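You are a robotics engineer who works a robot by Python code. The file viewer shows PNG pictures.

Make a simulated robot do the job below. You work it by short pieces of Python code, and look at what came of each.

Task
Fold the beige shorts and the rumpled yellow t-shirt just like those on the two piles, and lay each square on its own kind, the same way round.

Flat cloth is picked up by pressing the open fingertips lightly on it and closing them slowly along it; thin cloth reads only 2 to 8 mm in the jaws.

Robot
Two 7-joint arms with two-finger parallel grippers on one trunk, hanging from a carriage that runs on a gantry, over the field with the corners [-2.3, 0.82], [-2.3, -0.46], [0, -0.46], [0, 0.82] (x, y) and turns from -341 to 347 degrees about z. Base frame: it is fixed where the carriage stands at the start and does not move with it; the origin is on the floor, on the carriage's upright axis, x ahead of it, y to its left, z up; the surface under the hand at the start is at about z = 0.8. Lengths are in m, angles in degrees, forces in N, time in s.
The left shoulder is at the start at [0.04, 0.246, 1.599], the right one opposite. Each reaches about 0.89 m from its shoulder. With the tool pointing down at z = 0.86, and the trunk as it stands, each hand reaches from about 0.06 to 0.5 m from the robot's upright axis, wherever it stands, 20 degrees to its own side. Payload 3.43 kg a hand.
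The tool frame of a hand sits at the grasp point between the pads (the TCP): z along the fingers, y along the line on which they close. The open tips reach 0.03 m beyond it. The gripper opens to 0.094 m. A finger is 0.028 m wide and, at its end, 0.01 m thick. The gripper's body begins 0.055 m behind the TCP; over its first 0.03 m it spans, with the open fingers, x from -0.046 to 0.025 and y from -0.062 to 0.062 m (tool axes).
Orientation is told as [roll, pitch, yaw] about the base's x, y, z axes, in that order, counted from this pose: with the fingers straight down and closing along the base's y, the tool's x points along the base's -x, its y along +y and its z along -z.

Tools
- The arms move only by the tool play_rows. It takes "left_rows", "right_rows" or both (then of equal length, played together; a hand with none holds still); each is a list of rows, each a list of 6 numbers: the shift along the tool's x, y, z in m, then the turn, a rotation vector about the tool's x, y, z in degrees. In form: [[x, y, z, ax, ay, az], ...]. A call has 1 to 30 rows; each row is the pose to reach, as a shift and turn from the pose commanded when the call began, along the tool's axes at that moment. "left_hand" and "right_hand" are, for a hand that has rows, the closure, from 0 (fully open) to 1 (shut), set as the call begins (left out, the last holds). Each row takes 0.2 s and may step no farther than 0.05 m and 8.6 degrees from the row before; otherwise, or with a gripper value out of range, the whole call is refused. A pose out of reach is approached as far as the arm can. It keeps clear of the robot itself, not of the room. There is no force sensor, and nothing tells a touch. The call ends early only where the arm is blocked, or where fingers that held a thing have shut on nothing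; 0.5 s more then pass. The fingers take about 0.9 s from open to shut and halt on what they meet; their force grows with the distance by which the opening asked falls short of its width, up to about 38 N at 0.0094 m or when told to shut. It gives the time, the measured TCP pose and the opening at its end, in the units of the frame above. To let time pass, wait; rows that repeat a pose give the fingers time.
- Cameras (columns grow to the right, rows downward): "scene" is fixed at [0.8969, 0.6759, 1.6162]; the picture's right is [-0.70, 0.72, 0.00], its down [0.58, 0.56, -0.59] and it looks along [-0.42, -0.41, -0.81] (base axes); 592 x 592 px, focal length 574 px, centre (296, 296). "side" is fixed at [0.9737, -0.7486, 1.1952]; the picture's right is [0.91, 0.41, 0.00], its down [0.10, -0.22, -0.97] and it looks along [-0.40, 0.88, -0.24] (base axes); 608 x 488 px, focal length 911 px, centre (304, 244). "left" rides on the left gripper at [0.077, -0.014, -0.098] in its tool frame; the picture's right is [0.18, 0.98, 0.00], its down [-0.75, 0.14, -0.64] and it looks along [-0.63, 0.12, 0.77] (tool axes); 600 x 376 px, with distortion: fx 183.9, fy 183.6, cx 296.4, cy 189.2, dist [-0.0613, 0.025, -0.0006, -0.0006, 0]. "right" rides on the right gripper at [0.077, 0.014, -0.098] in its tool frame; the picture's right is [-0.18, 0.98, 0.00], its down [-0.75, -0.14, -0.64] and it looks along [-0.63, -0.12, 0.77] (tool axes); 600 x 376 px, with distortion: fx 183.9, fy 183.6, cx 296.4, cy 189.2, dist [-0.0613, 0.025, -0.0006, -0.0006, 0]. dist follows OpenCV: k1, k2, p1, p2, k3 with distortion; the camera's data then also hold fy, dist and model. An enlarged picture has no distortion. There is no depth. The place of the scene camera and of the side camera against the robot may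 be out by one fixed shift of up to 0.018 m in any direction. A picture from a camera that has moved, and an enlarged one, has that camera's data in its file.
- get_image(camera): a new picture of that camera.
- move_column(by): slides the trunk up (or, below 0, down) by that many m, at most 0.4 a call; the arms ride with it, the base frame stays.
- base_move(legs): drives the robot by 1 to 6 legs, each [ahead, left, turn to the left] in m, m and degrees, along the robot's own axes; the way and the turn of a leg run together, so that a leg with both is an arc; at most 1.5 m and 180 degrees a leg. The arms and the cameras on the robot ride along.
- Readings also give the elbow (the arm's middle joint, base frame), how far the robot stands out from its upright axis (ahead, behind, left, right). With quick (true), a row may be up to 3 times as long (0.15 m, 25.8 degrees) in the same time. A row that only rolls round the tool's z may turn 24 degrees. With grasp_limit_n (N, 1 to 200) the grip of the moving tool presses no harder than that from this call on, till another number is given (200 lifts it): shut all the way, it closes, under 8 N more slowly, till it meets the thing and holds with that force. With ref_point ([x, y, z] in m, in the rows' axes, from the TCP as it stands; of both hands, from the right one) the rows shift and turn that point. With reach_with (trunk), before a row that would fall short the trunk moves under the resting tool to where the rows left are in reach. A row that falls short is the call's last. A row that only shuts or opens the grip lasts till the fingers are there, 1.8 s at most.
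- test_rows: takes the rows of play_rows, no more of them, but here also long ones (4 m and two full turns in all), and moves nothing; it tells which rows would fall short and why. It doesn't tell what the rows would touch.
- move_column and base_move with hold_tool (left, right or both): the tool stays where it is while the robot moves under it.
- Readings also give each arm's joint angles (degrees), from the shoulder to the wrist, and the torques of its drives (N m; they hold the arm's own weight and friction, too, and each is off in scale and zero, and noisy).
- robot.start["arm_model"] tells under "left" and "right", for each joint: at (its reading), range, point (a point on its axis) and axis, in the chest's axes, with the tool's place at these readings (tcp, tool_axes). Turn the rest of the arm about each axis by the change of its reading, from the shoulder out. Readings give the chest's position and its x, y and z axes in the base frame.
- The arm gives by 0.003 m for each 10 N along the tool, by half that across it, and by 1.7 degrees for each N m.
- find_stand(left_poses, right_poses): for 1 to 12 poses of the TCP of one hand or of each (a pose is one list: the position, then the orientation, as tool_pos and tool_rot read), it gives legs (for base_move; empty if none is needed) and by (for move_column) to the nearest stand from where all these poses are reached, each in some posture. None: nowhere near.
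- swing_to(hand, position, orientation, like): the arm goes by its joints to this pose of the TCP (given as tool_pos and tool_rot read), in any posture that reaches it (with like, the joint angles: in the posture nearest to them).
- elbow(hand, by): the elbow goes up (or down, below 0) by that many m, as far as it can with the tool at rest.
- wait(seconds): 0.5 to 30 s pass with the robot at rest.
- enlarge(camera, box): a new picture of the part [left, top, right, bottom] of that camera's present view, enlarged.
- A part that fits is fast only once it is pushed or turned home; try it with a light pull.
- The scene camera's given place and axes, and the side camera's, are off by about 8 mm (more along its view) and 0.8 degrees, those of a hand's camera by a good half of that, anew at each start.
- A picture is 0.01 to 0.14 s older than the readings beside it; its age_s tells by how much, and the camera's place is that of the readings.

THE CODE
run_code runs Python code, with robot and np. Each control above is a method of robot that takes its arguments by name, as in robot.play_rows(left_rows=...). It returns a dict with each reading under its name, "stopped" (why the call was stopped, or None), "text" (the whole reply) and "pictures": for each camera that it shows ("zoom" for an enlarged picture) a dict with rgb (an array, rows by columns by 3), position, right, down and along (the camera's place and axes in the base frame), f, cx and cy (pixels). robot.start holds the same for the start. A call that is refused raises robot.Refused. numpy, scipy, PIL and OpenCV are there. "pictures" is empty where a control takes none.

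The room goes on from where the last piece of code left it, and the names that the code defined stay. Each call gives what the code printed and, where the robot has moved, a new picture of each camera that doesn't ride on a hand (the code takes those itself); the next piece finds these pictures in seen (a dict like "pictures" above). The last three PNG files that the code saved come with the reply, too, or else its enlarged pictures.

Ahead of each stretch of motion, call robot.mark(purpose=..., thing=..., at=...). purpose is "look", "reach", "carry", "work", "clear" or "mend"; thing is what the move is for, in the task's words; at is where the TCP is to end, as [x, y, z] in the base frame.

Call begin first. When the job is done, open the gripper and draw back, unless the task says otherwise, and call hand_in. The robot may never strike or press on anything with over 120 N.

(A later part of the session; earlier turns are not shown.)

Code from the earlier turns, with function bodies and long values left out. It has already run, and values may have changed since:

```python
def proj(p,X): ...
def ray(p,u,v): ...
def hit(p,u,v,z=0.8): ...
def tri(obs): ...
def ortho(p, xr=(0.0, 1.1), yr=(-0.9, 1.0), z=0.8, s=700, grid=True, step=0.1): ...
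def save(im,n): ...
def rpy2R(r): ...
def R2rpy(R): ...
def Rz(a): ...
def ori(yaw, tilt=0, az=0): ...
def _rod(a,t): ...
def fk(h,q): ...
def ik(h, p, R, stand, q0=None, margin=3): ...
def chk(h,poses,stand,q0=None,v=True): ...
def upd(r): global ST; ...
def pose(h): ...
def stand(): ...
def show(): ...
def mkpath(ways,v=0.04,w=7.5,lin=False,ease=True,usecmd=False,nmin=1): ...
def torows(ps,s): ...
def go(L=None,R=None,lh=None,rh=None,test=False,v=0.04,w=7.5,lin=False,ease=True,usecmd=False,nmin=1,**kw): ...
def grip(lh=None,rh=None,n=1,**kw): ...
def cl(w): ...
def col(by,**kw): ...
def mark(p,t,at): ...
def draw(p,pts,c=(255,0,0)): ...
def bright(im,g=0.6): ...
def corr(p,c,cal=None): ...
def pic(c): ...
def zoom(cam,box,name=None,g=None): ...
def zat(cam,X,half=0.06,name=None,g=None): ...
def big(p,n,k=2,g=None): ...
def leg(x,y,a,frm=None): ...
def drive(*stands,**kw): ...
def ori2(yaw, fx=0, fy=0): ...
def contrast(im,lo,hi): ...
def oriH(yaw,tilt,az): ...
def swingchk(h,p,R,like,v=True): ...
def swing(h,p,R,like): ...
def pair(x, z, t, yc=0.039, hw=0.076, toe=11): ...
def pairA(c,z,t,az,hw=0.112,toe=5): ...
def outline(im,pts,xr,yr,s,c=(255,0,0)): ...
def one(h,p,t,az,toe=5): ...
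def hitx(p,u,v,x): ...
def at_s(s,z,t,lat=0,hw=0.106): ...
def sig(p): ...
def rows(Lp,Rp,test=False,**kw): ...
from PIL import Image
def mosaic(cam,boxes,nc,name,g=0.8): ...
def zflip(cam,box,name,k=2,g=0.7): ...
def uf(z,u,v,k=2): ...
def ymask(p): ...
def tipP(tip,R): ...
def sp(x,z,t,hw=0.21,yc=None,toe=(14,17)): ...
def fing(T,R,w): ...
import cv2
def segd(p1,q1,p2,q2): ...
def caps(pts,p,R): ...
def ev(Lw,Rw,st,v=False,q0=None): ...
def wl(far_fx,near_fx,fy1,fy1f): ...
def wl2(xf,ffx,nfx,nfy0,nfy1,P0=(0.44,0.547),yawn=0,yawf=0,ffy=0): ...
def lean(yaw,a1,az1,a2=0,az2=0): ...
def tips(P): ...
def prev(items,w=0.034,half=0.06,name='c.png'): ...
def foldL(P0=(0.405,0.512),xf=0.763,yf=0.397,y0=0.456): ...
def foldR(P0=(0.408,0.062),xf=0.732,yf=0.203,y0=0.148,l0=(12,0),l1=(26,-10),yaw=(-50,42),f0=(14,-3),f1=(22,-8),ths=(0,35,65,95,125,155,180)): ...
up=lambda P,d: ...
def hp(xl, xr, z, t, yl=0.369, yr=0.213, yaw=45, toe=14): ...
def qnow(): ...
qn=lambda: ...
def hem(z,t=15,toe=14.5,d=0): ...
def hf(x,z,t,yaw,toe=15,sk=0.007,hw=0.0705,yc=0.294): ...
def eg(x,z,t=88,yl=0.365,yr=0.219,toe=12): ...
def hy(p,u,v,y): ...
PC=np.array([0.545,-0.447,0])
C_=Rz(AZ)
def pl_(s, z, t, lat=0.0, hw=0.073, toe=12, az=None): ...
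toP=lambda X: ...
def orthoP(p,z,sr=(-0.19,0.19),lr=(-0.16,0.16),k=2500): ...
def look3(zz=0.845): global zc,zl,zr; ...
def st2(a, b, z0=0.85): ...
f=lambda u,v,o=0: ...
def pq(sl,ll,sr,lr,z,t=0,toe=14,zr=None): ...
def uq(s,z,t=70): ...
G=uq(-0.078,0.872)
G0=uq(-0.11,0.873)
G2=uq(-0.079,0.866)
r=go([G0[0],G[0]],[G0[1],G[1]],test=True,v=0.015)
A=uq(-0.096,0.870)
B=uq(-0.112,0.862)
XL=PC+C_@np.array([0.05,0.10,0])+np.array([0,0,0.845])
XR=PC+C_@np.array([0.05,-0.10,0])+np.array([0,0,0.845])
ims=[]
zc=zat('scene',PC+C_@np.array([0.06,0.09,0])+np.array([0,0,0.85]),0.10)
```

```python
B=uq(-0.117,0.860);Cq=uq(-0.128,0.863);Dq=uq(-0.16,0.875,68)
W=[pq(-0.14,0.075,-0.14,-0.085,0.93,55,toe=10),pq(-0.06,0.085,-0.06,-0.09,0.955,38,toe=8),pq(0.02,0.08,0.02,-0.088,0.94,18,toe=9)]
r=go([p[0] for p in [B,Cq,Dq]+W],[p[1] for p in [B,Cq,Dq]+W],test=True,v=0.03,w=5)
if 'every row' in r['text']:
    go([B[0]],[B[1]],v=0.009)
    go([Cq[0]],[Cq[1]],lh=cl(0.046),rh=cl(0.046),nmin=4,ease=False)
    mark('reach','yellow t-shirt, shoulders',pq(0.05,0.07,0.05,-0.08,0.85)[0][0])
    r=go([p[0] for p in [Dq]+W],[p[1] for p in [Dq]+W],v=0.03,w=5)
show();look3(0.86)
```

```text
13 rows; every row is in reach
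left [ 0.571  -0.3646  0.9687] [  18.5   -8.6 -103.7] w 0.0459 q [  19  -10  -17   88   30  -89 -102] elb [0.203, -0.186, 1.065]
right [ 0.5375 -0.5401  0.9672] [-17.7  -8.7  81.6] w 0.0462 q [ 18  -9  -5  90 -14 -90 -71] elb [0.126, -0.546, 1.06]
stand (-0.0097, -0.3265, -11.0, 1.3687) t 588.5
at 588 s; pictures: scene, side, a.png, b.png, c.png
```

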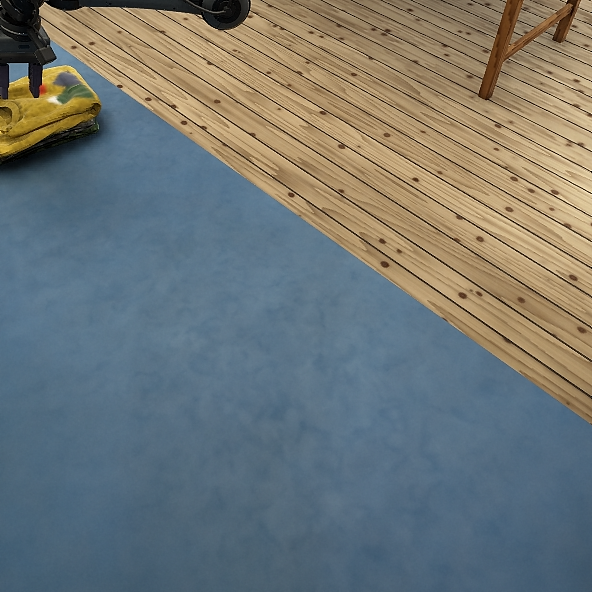

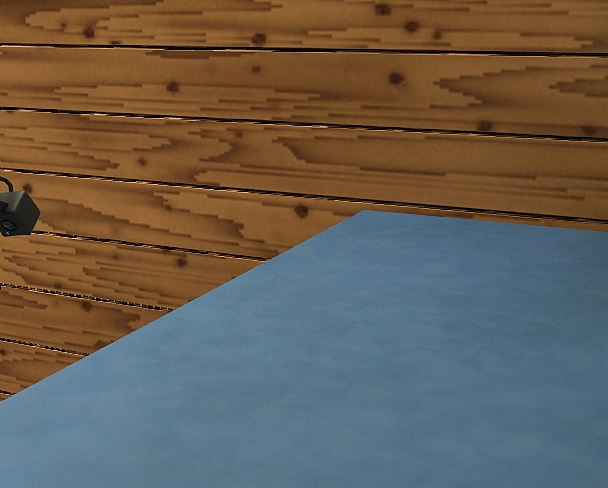

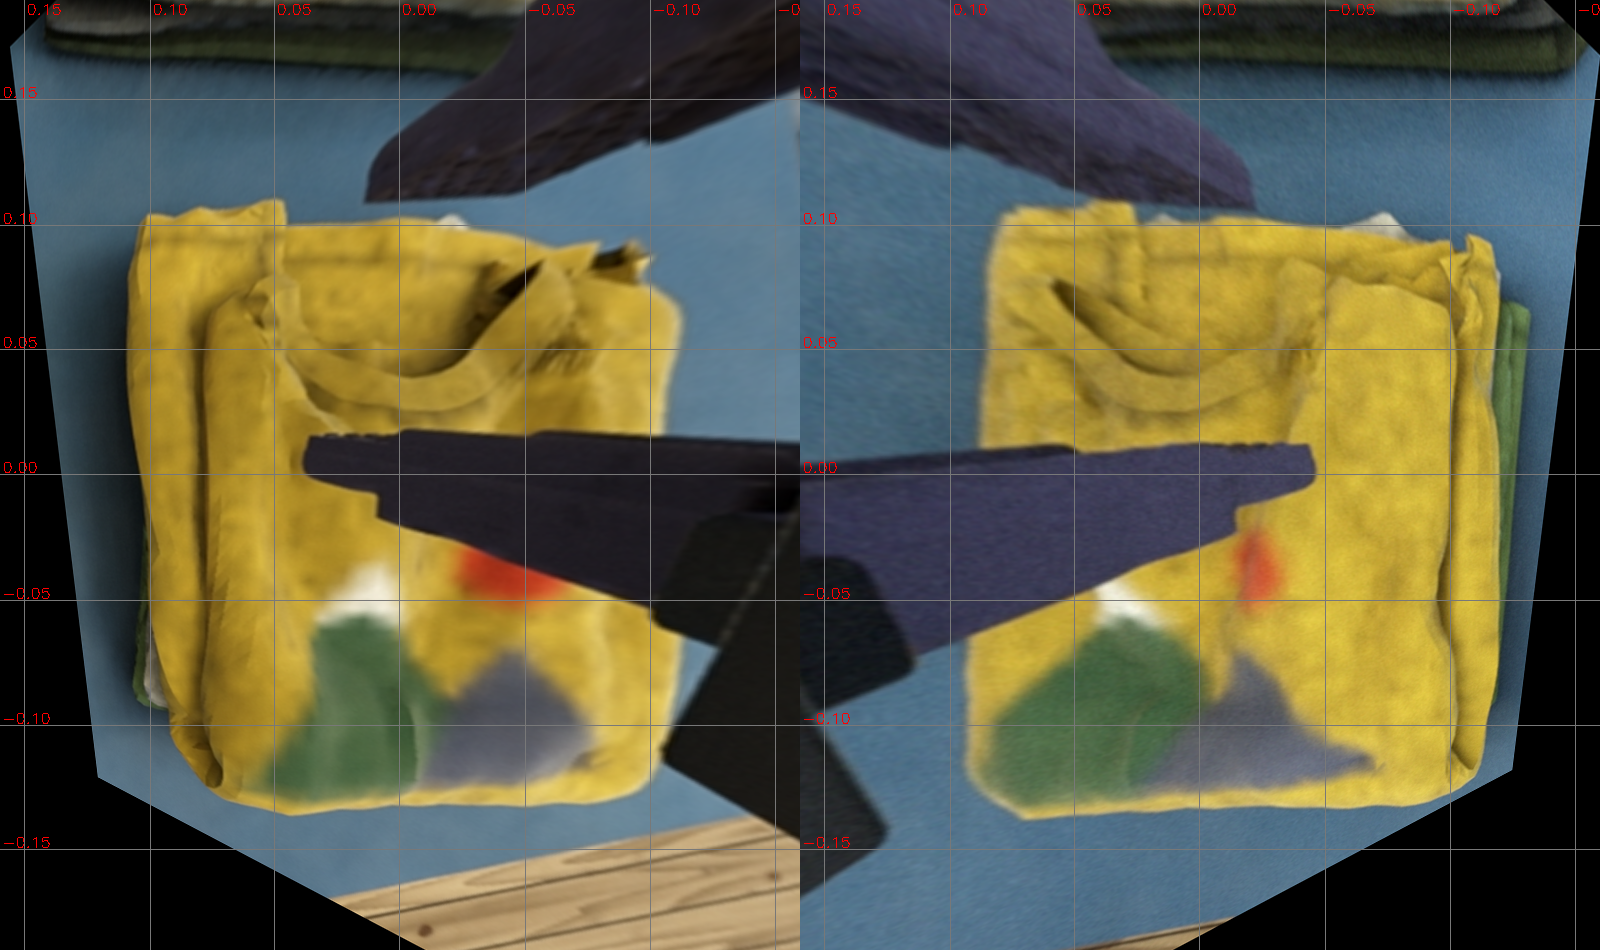

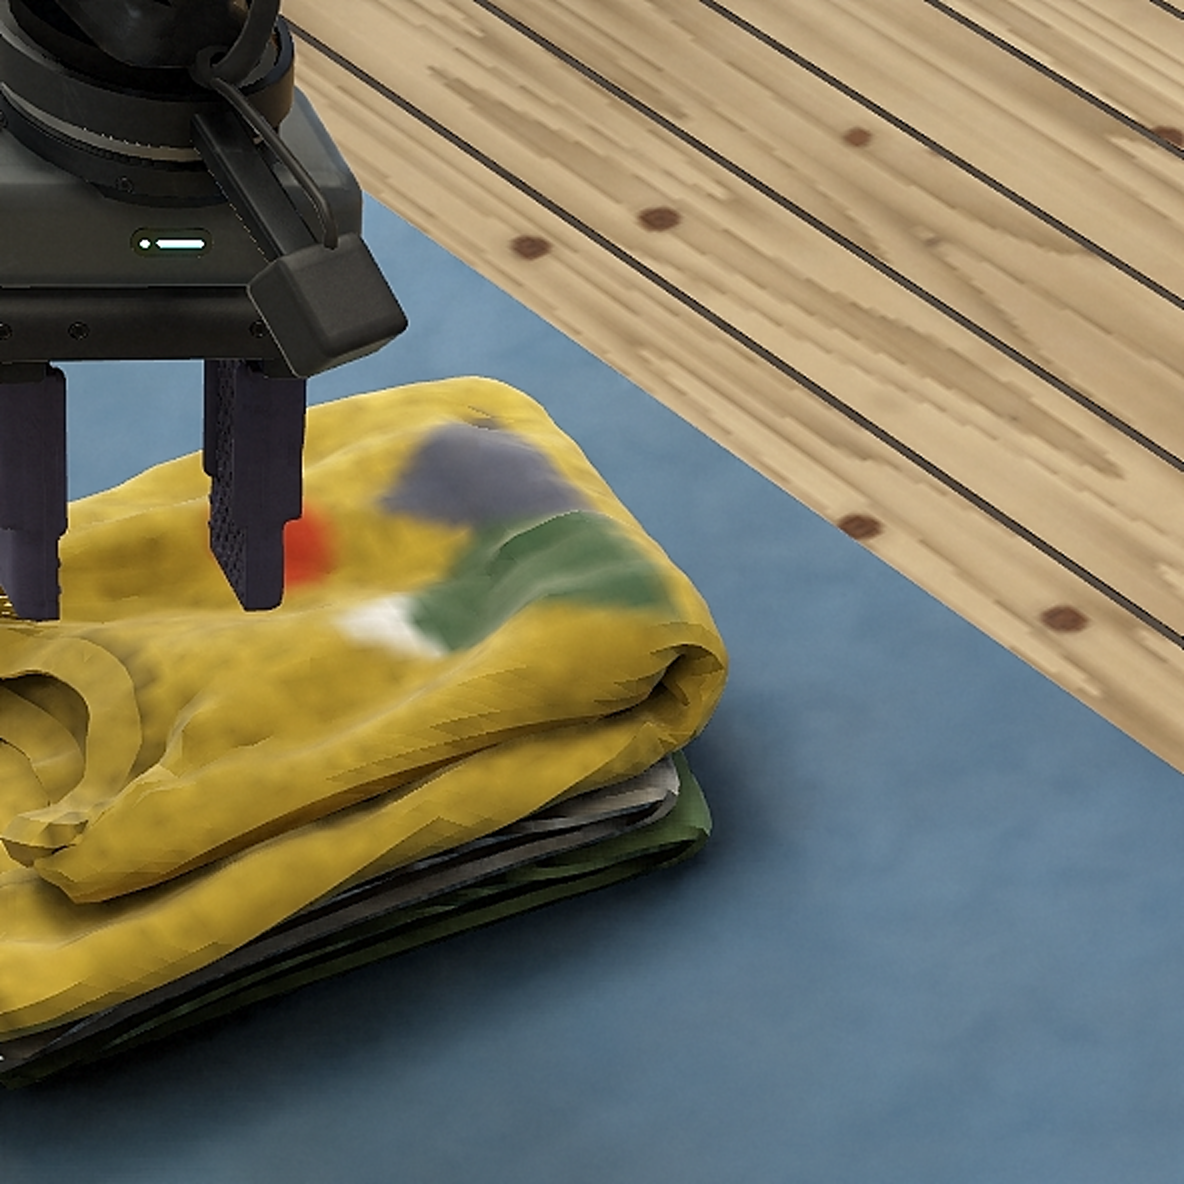

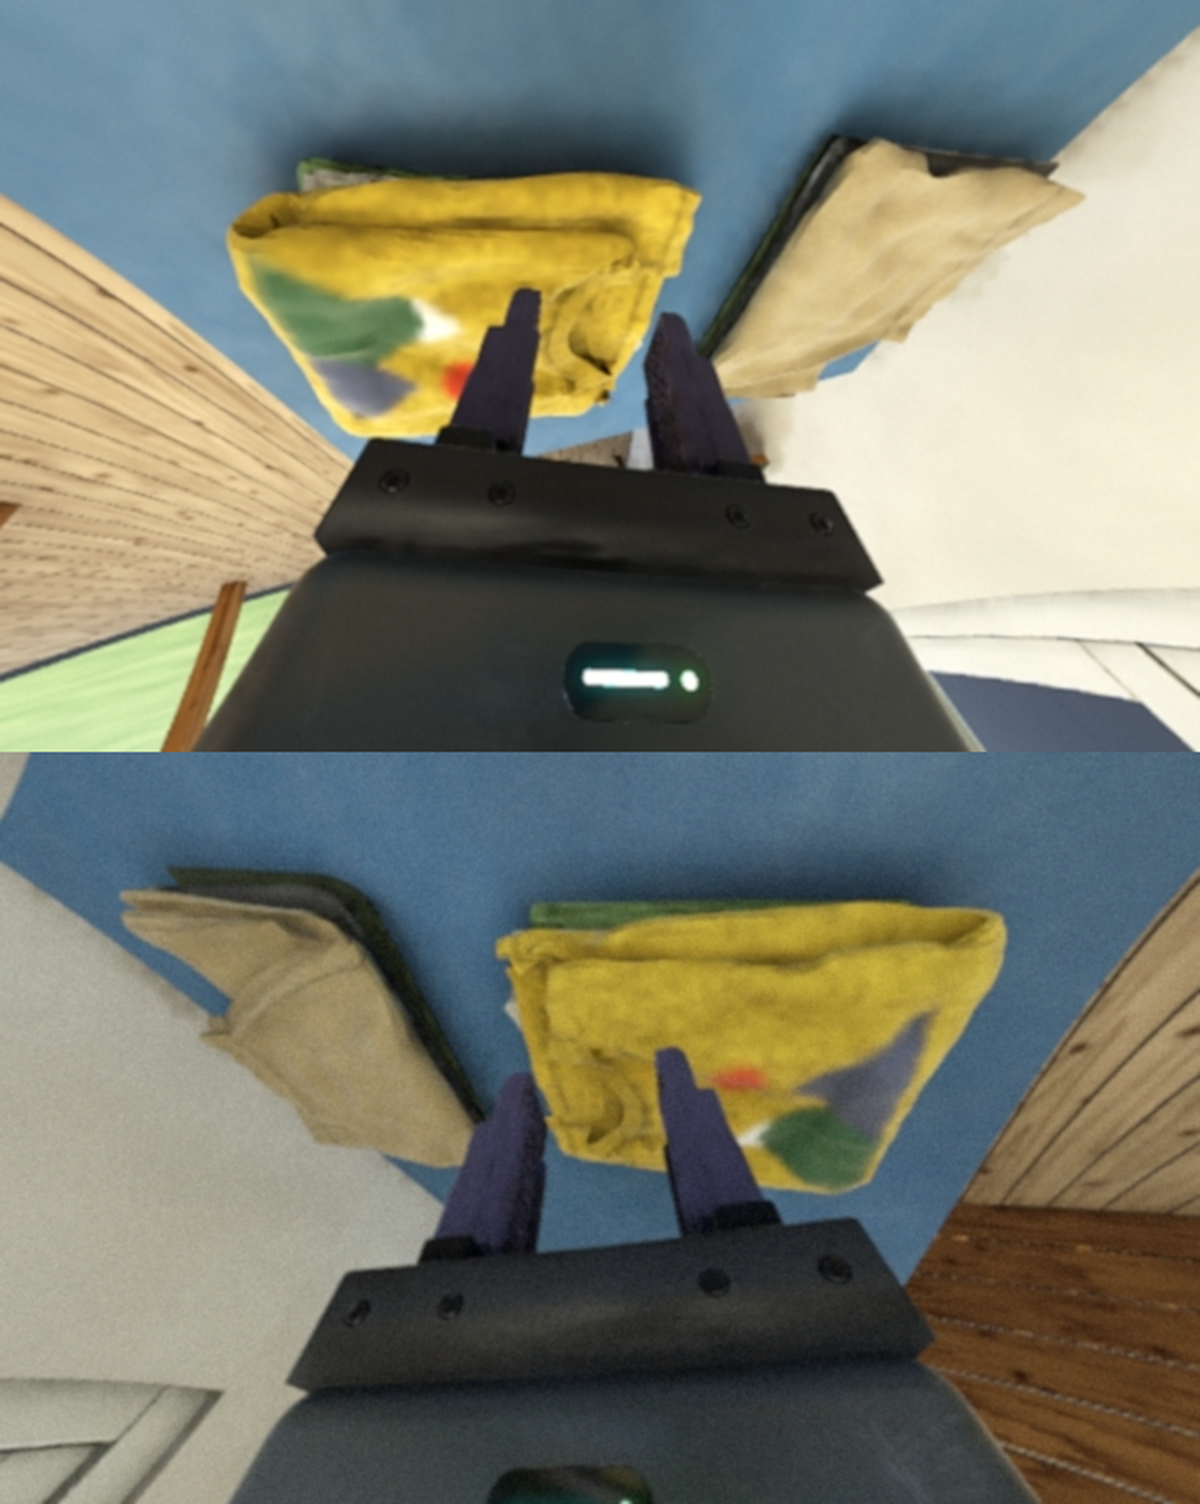

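```python
H=pq(0.046,0.063,0.049,-0.080,0.885,4,toe=12);A=pq(0.047,0.061,0.050,-0.079,0.847,0,toe=12,zr=0.849)
r=go([H[0],A[0]],[H[1],A[1]],test=True,v=0.02,w=4)
if 'every row' in r['text']:
    r=go([H[0],A[0]],[H[1],A[1]],lh=cl(0.032),rh=cl(0.032),v=0.02,w=4)
    if not r['stopped']:
        prev([('left',A[0]),('right',A[1])],0.032,0.08,'a.png')
        grip(1,1)
show()
prev([('left',pose('left')),('right',pose('right'))],0.003,0.08,'c.png')
zc=zat('scene',np.array([0.53,-0.44,0.88]),0.2);big(zc,'b.png',2,0.9)
```

```text
7 rows; every row is in reach
widths 0.0 0.0041
left [ 0.6043 -0.39    0.8767] [   0.   -12.1 -100.8] w 0.0 q [ 41  -9  -2  41 -36 -78 -46] elb [0.308, -0.192, 1.1361]
right [ 0.5785 -0.541   0.8784] [ -0.3 -12.1  79.3] w 0.0041 q [ 36 -11   4  50 -13 -85 -74] elb [0.214, -0.559, 1.116]
stand (-0.0097, -0.3265, -11.0, 1.3687) t 596.1
at 597 s; pictures: scene, side, a.png, c.png, b.png
```

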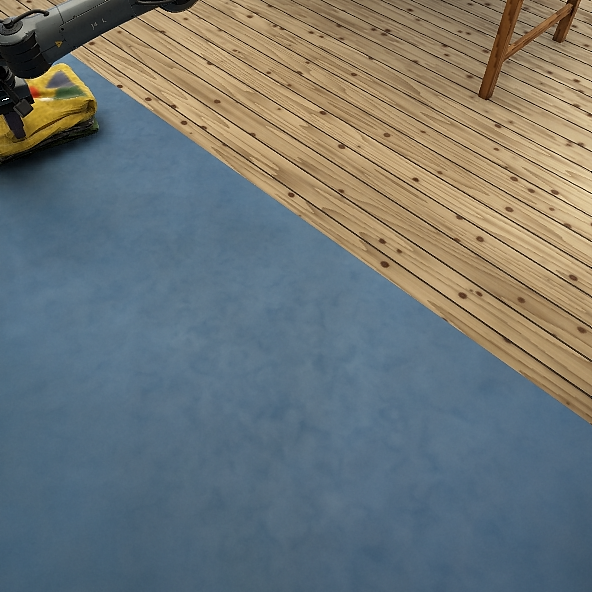

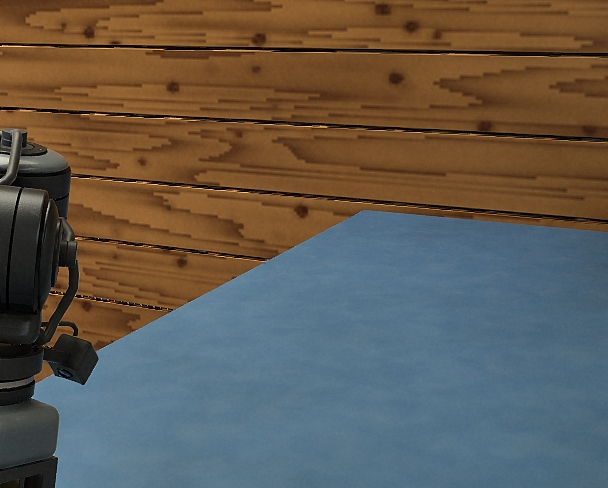

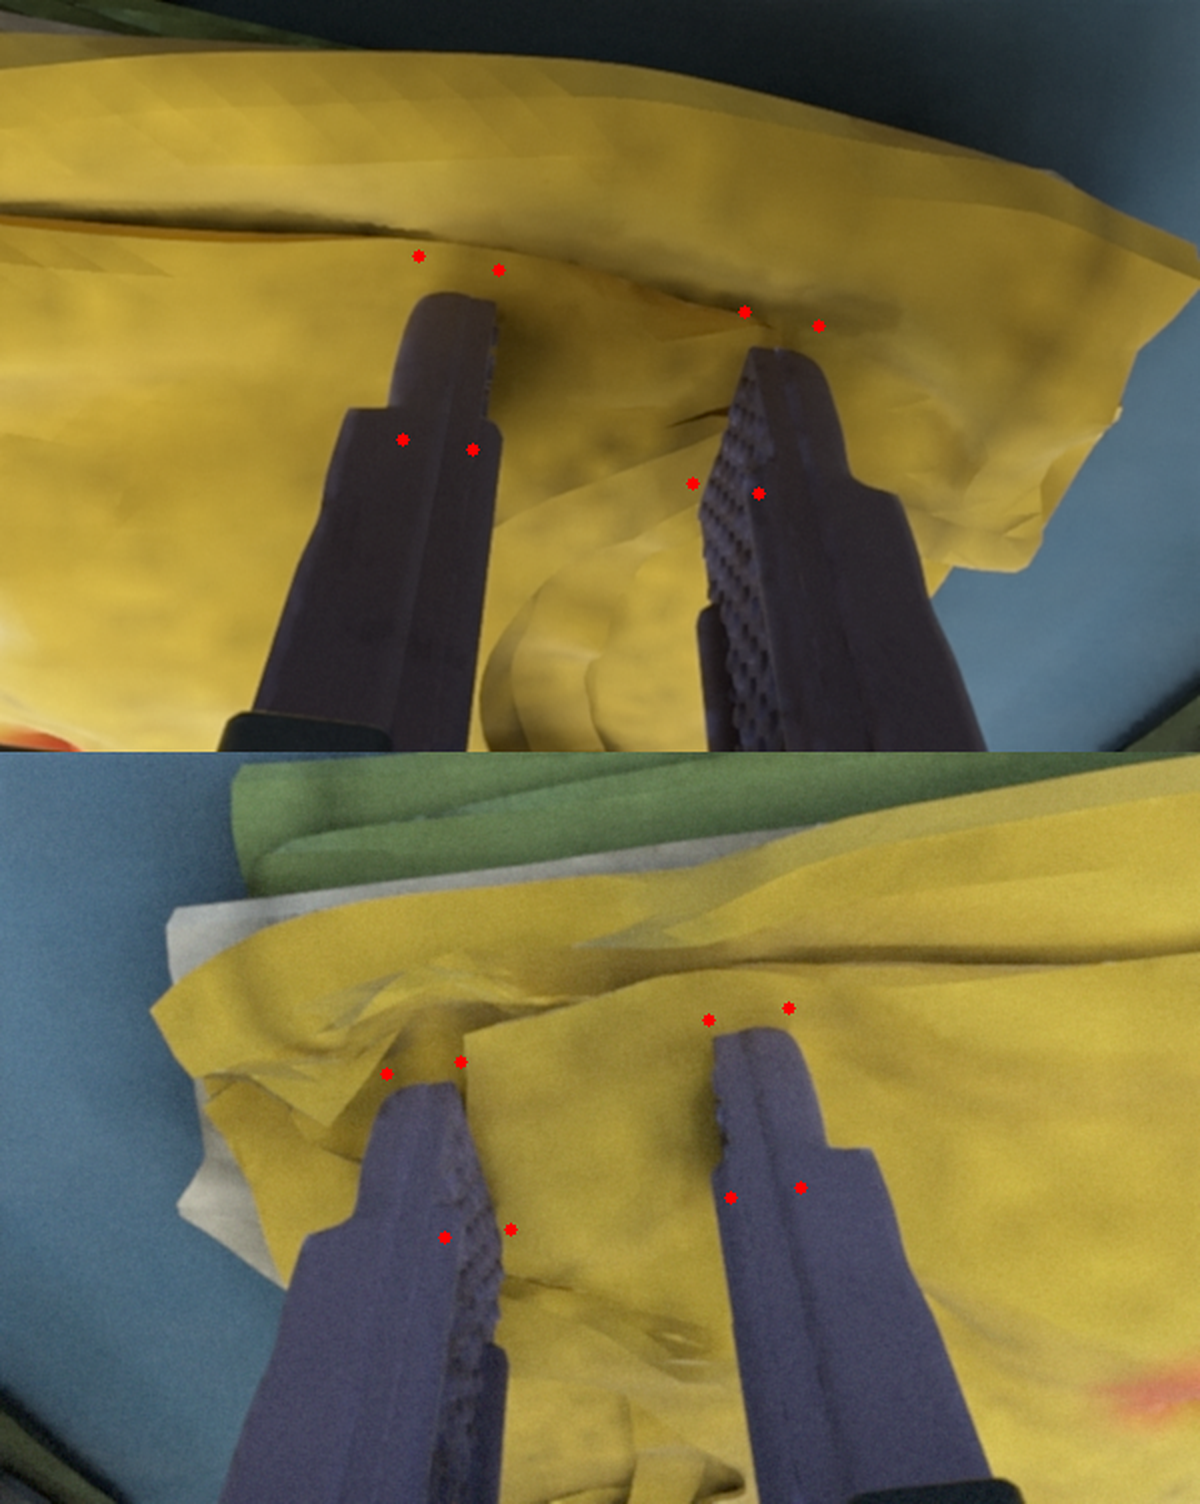

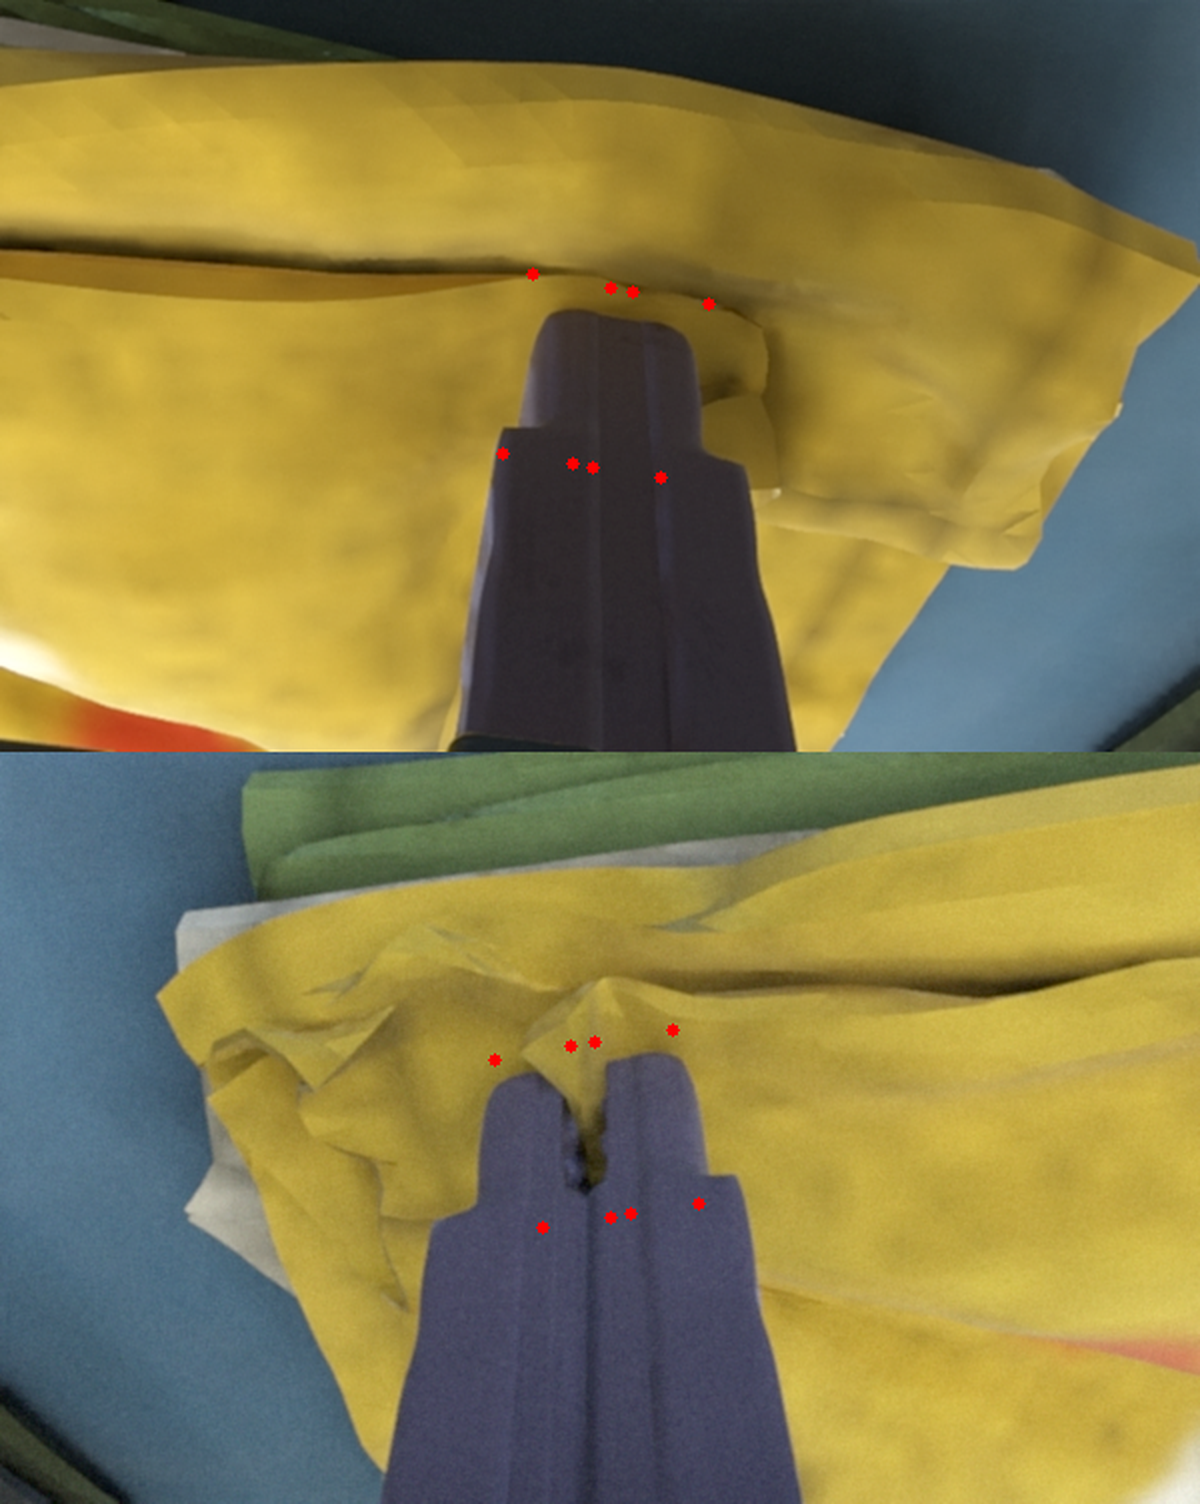

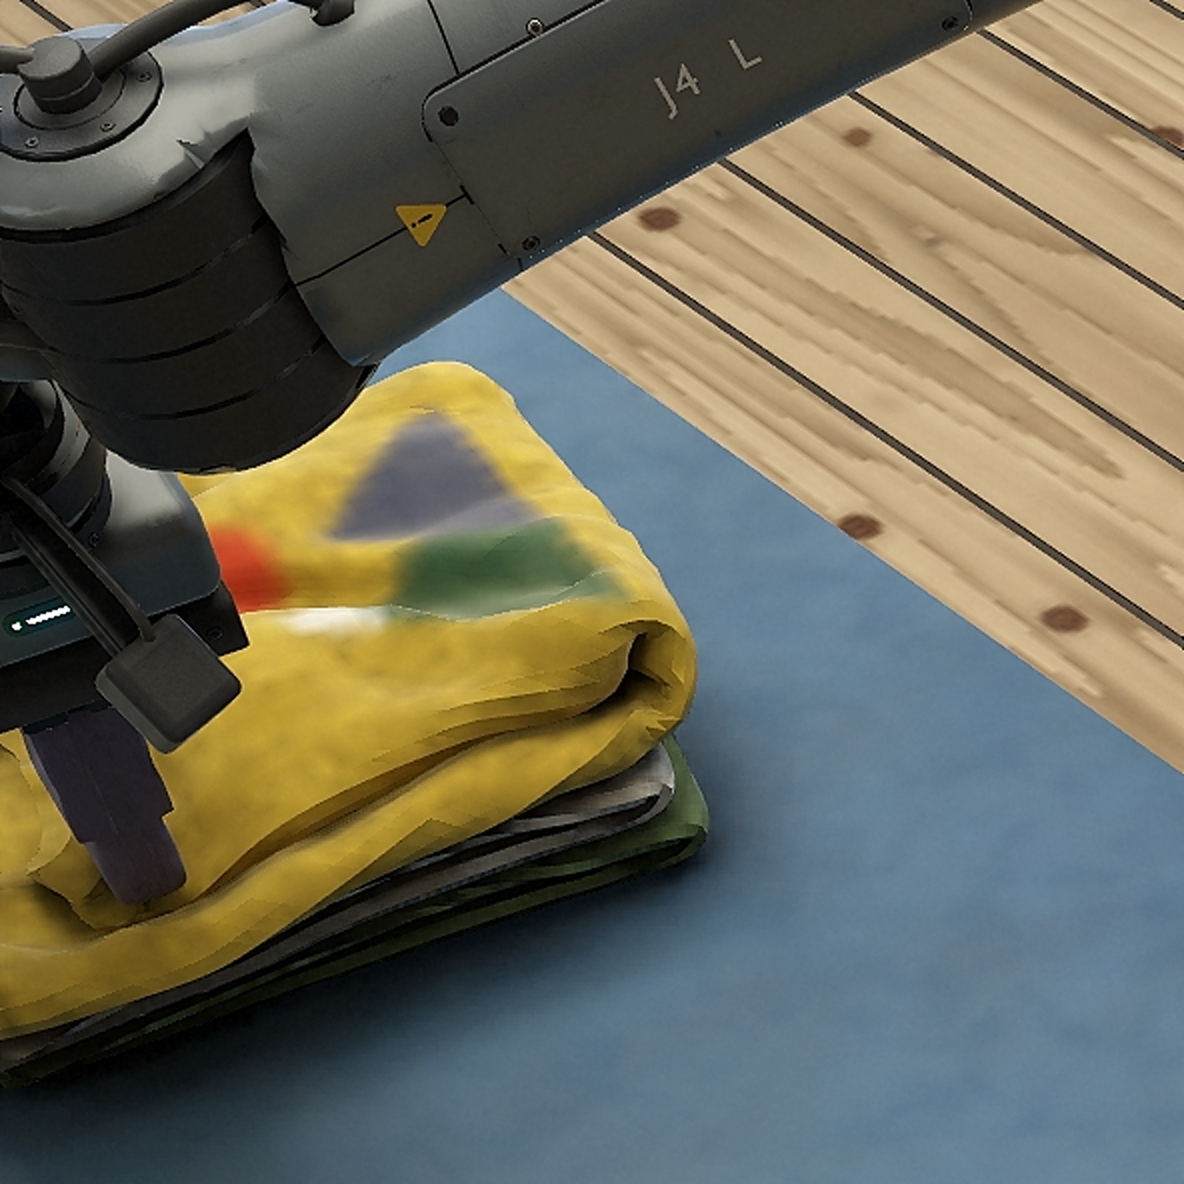

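```python
U=pq(0.049,0.061,0,0,0.872,0,toe=12)[0];H=pq(0.057,0.061,0,0,0.874,0,toe=12)[0];A1=pq(0.057,0.061,0,0,0.843,1,toe=12)[0];A2=pq(0.061,0.061,0,0,0.843,1,toe=12)[0]
mark('mend','yellow t-shirt, left shoulder',A1[0])
go(L=[U],v=0.025);go(L=[H],lh=cl(0.040),nmin=3,ease=False)
r=go(L=[A1],v=0.02)
prev([('left',A1)],0.04,0.08,'a.png')
go(L=[A2],lh=1,nmin=3,ease=False);show()
prev([('left',pose('left')),('right',pose('right'))],0.003,0.08,'c.png')
zc=zat('scene',PC+C_@np.array([0.04,0.07,0])+np.array([0,0,0.85]),0.10);big(zc,'b.png',2,0.9)
```

```text
left [ 0.6158 -0.3929  0.8727] [   1.3  -12.1 -101.7] w 0.01 q [ 44  -8  -4  36 -34 -74 -48] elb [0.32, -0.192, 1.148]
right [ 0.5784 -0.541   0.8784] [ -0.3 -12.1  79.3] w 0.0041 q [ 36 -11   4  50 -13 -85 -74] elb [0.214, -0.559, 1.116]
stand (-0.0097, -0.3265, -11.0, 1.3687) t 601.4
at 602 s; pictures: scene, side, a.png, c.png, b.png
```

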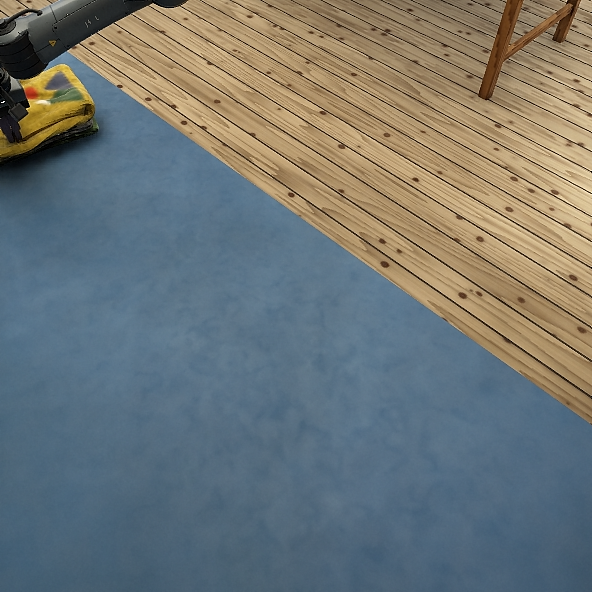

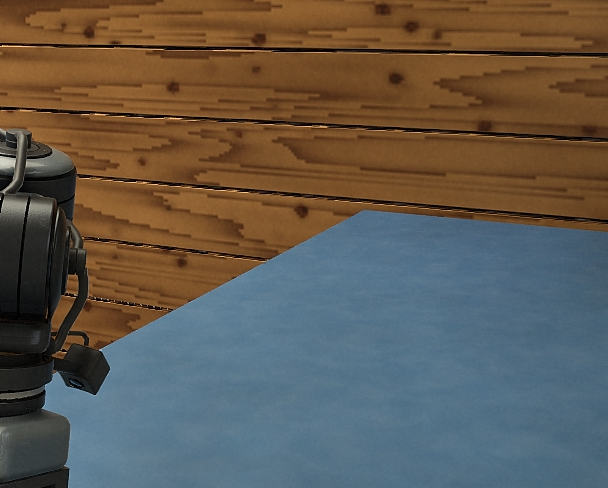

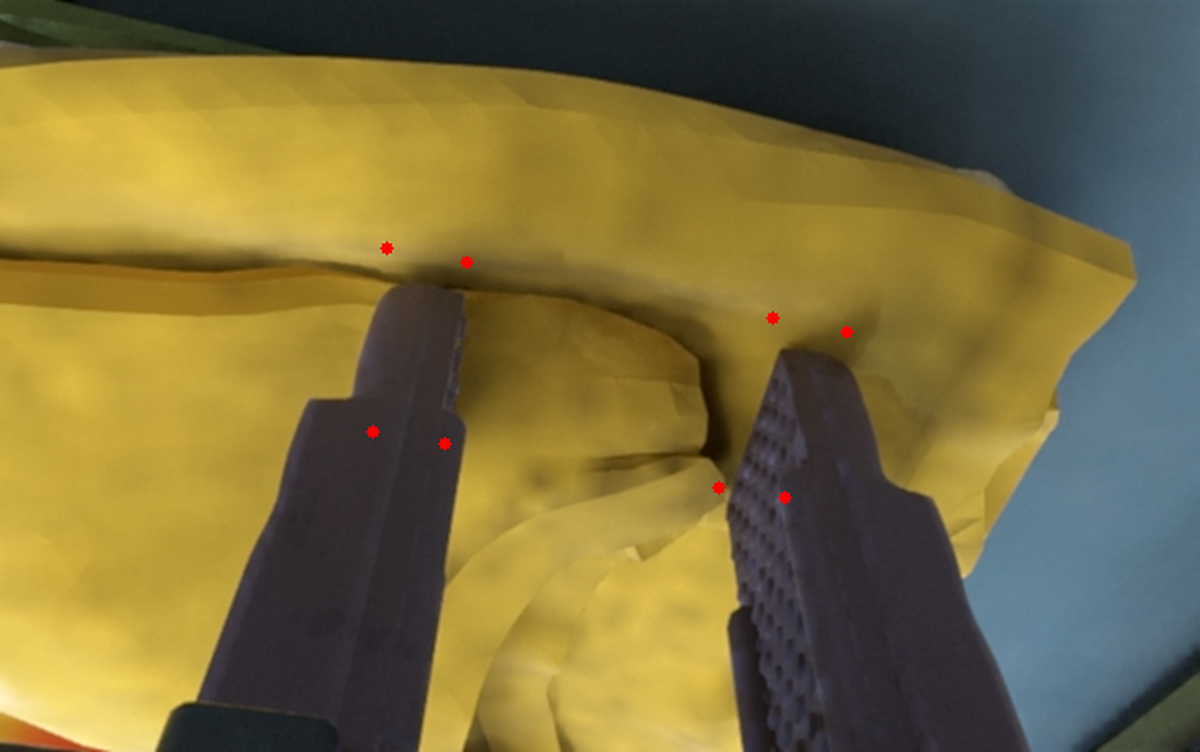

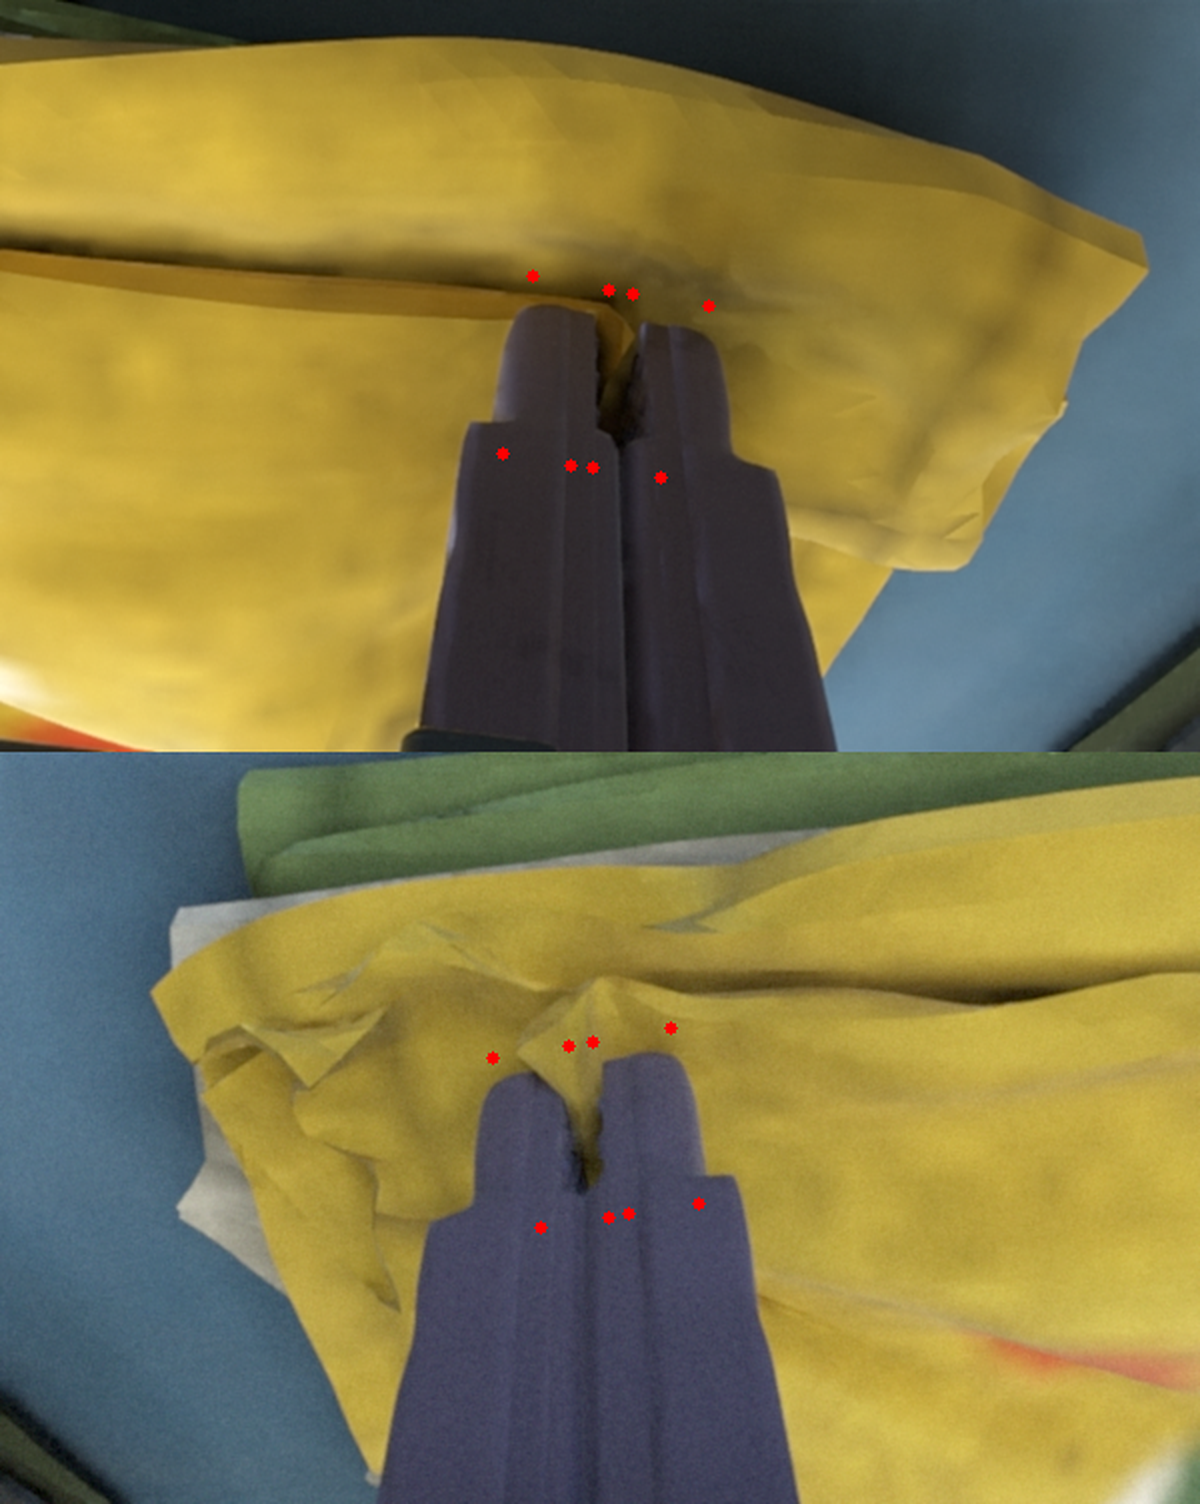

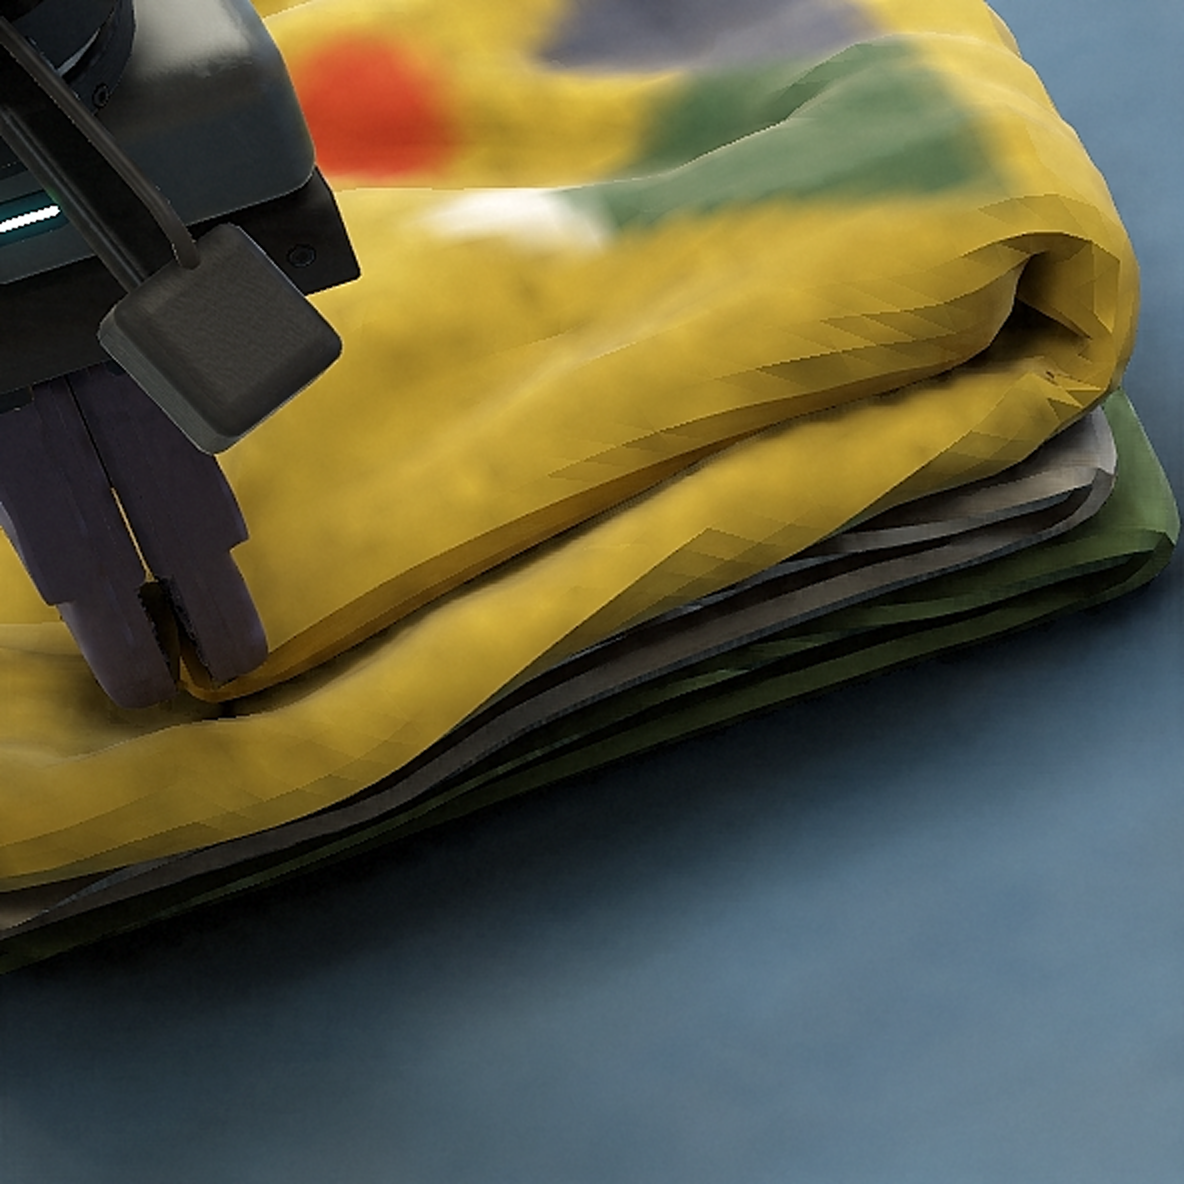

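```python
A=pq(0.068,0.064,0.058,-0.080,0.866,1,toe=12,zr=0.868);B=pq(0.096,0.074,0.088,-0.082,0.864,1,toe=12,zr=0.866)
r=go([A[0],B[0]],[A[1],B[1]],test=True,v=0.01)
if 'every row' in r['text']:
    mark('work','yellow t-shirt, draw shoulders even with the hem',B[0][0])
    go([A[0],B[0]],[A[1],B[1]],v=0.01)
show();look3(0.86)
```

```text
7 rows; every row is in reach
left [ 0.6539 -0.3861  0.8923] [   1.2  -12.2 -100.7] w 0.0037 q [ 55  -8  -2  19 -26 -69 -57] elb [0.358, -0.1991, 1.203]
right [ 0.6145 -0.5499  0.8957] [ -0.8 -11.8  78.8] w 0.0041 q [ 45 -10   4  37 -11 -81 -75] elb [0.251, -0.572, 1.155]
stand (-0.0097, -0.3265, -11.0, 1.3687) t 603.7
at 604 s; pictures: scene, side, a.png, b.png, c.png
```

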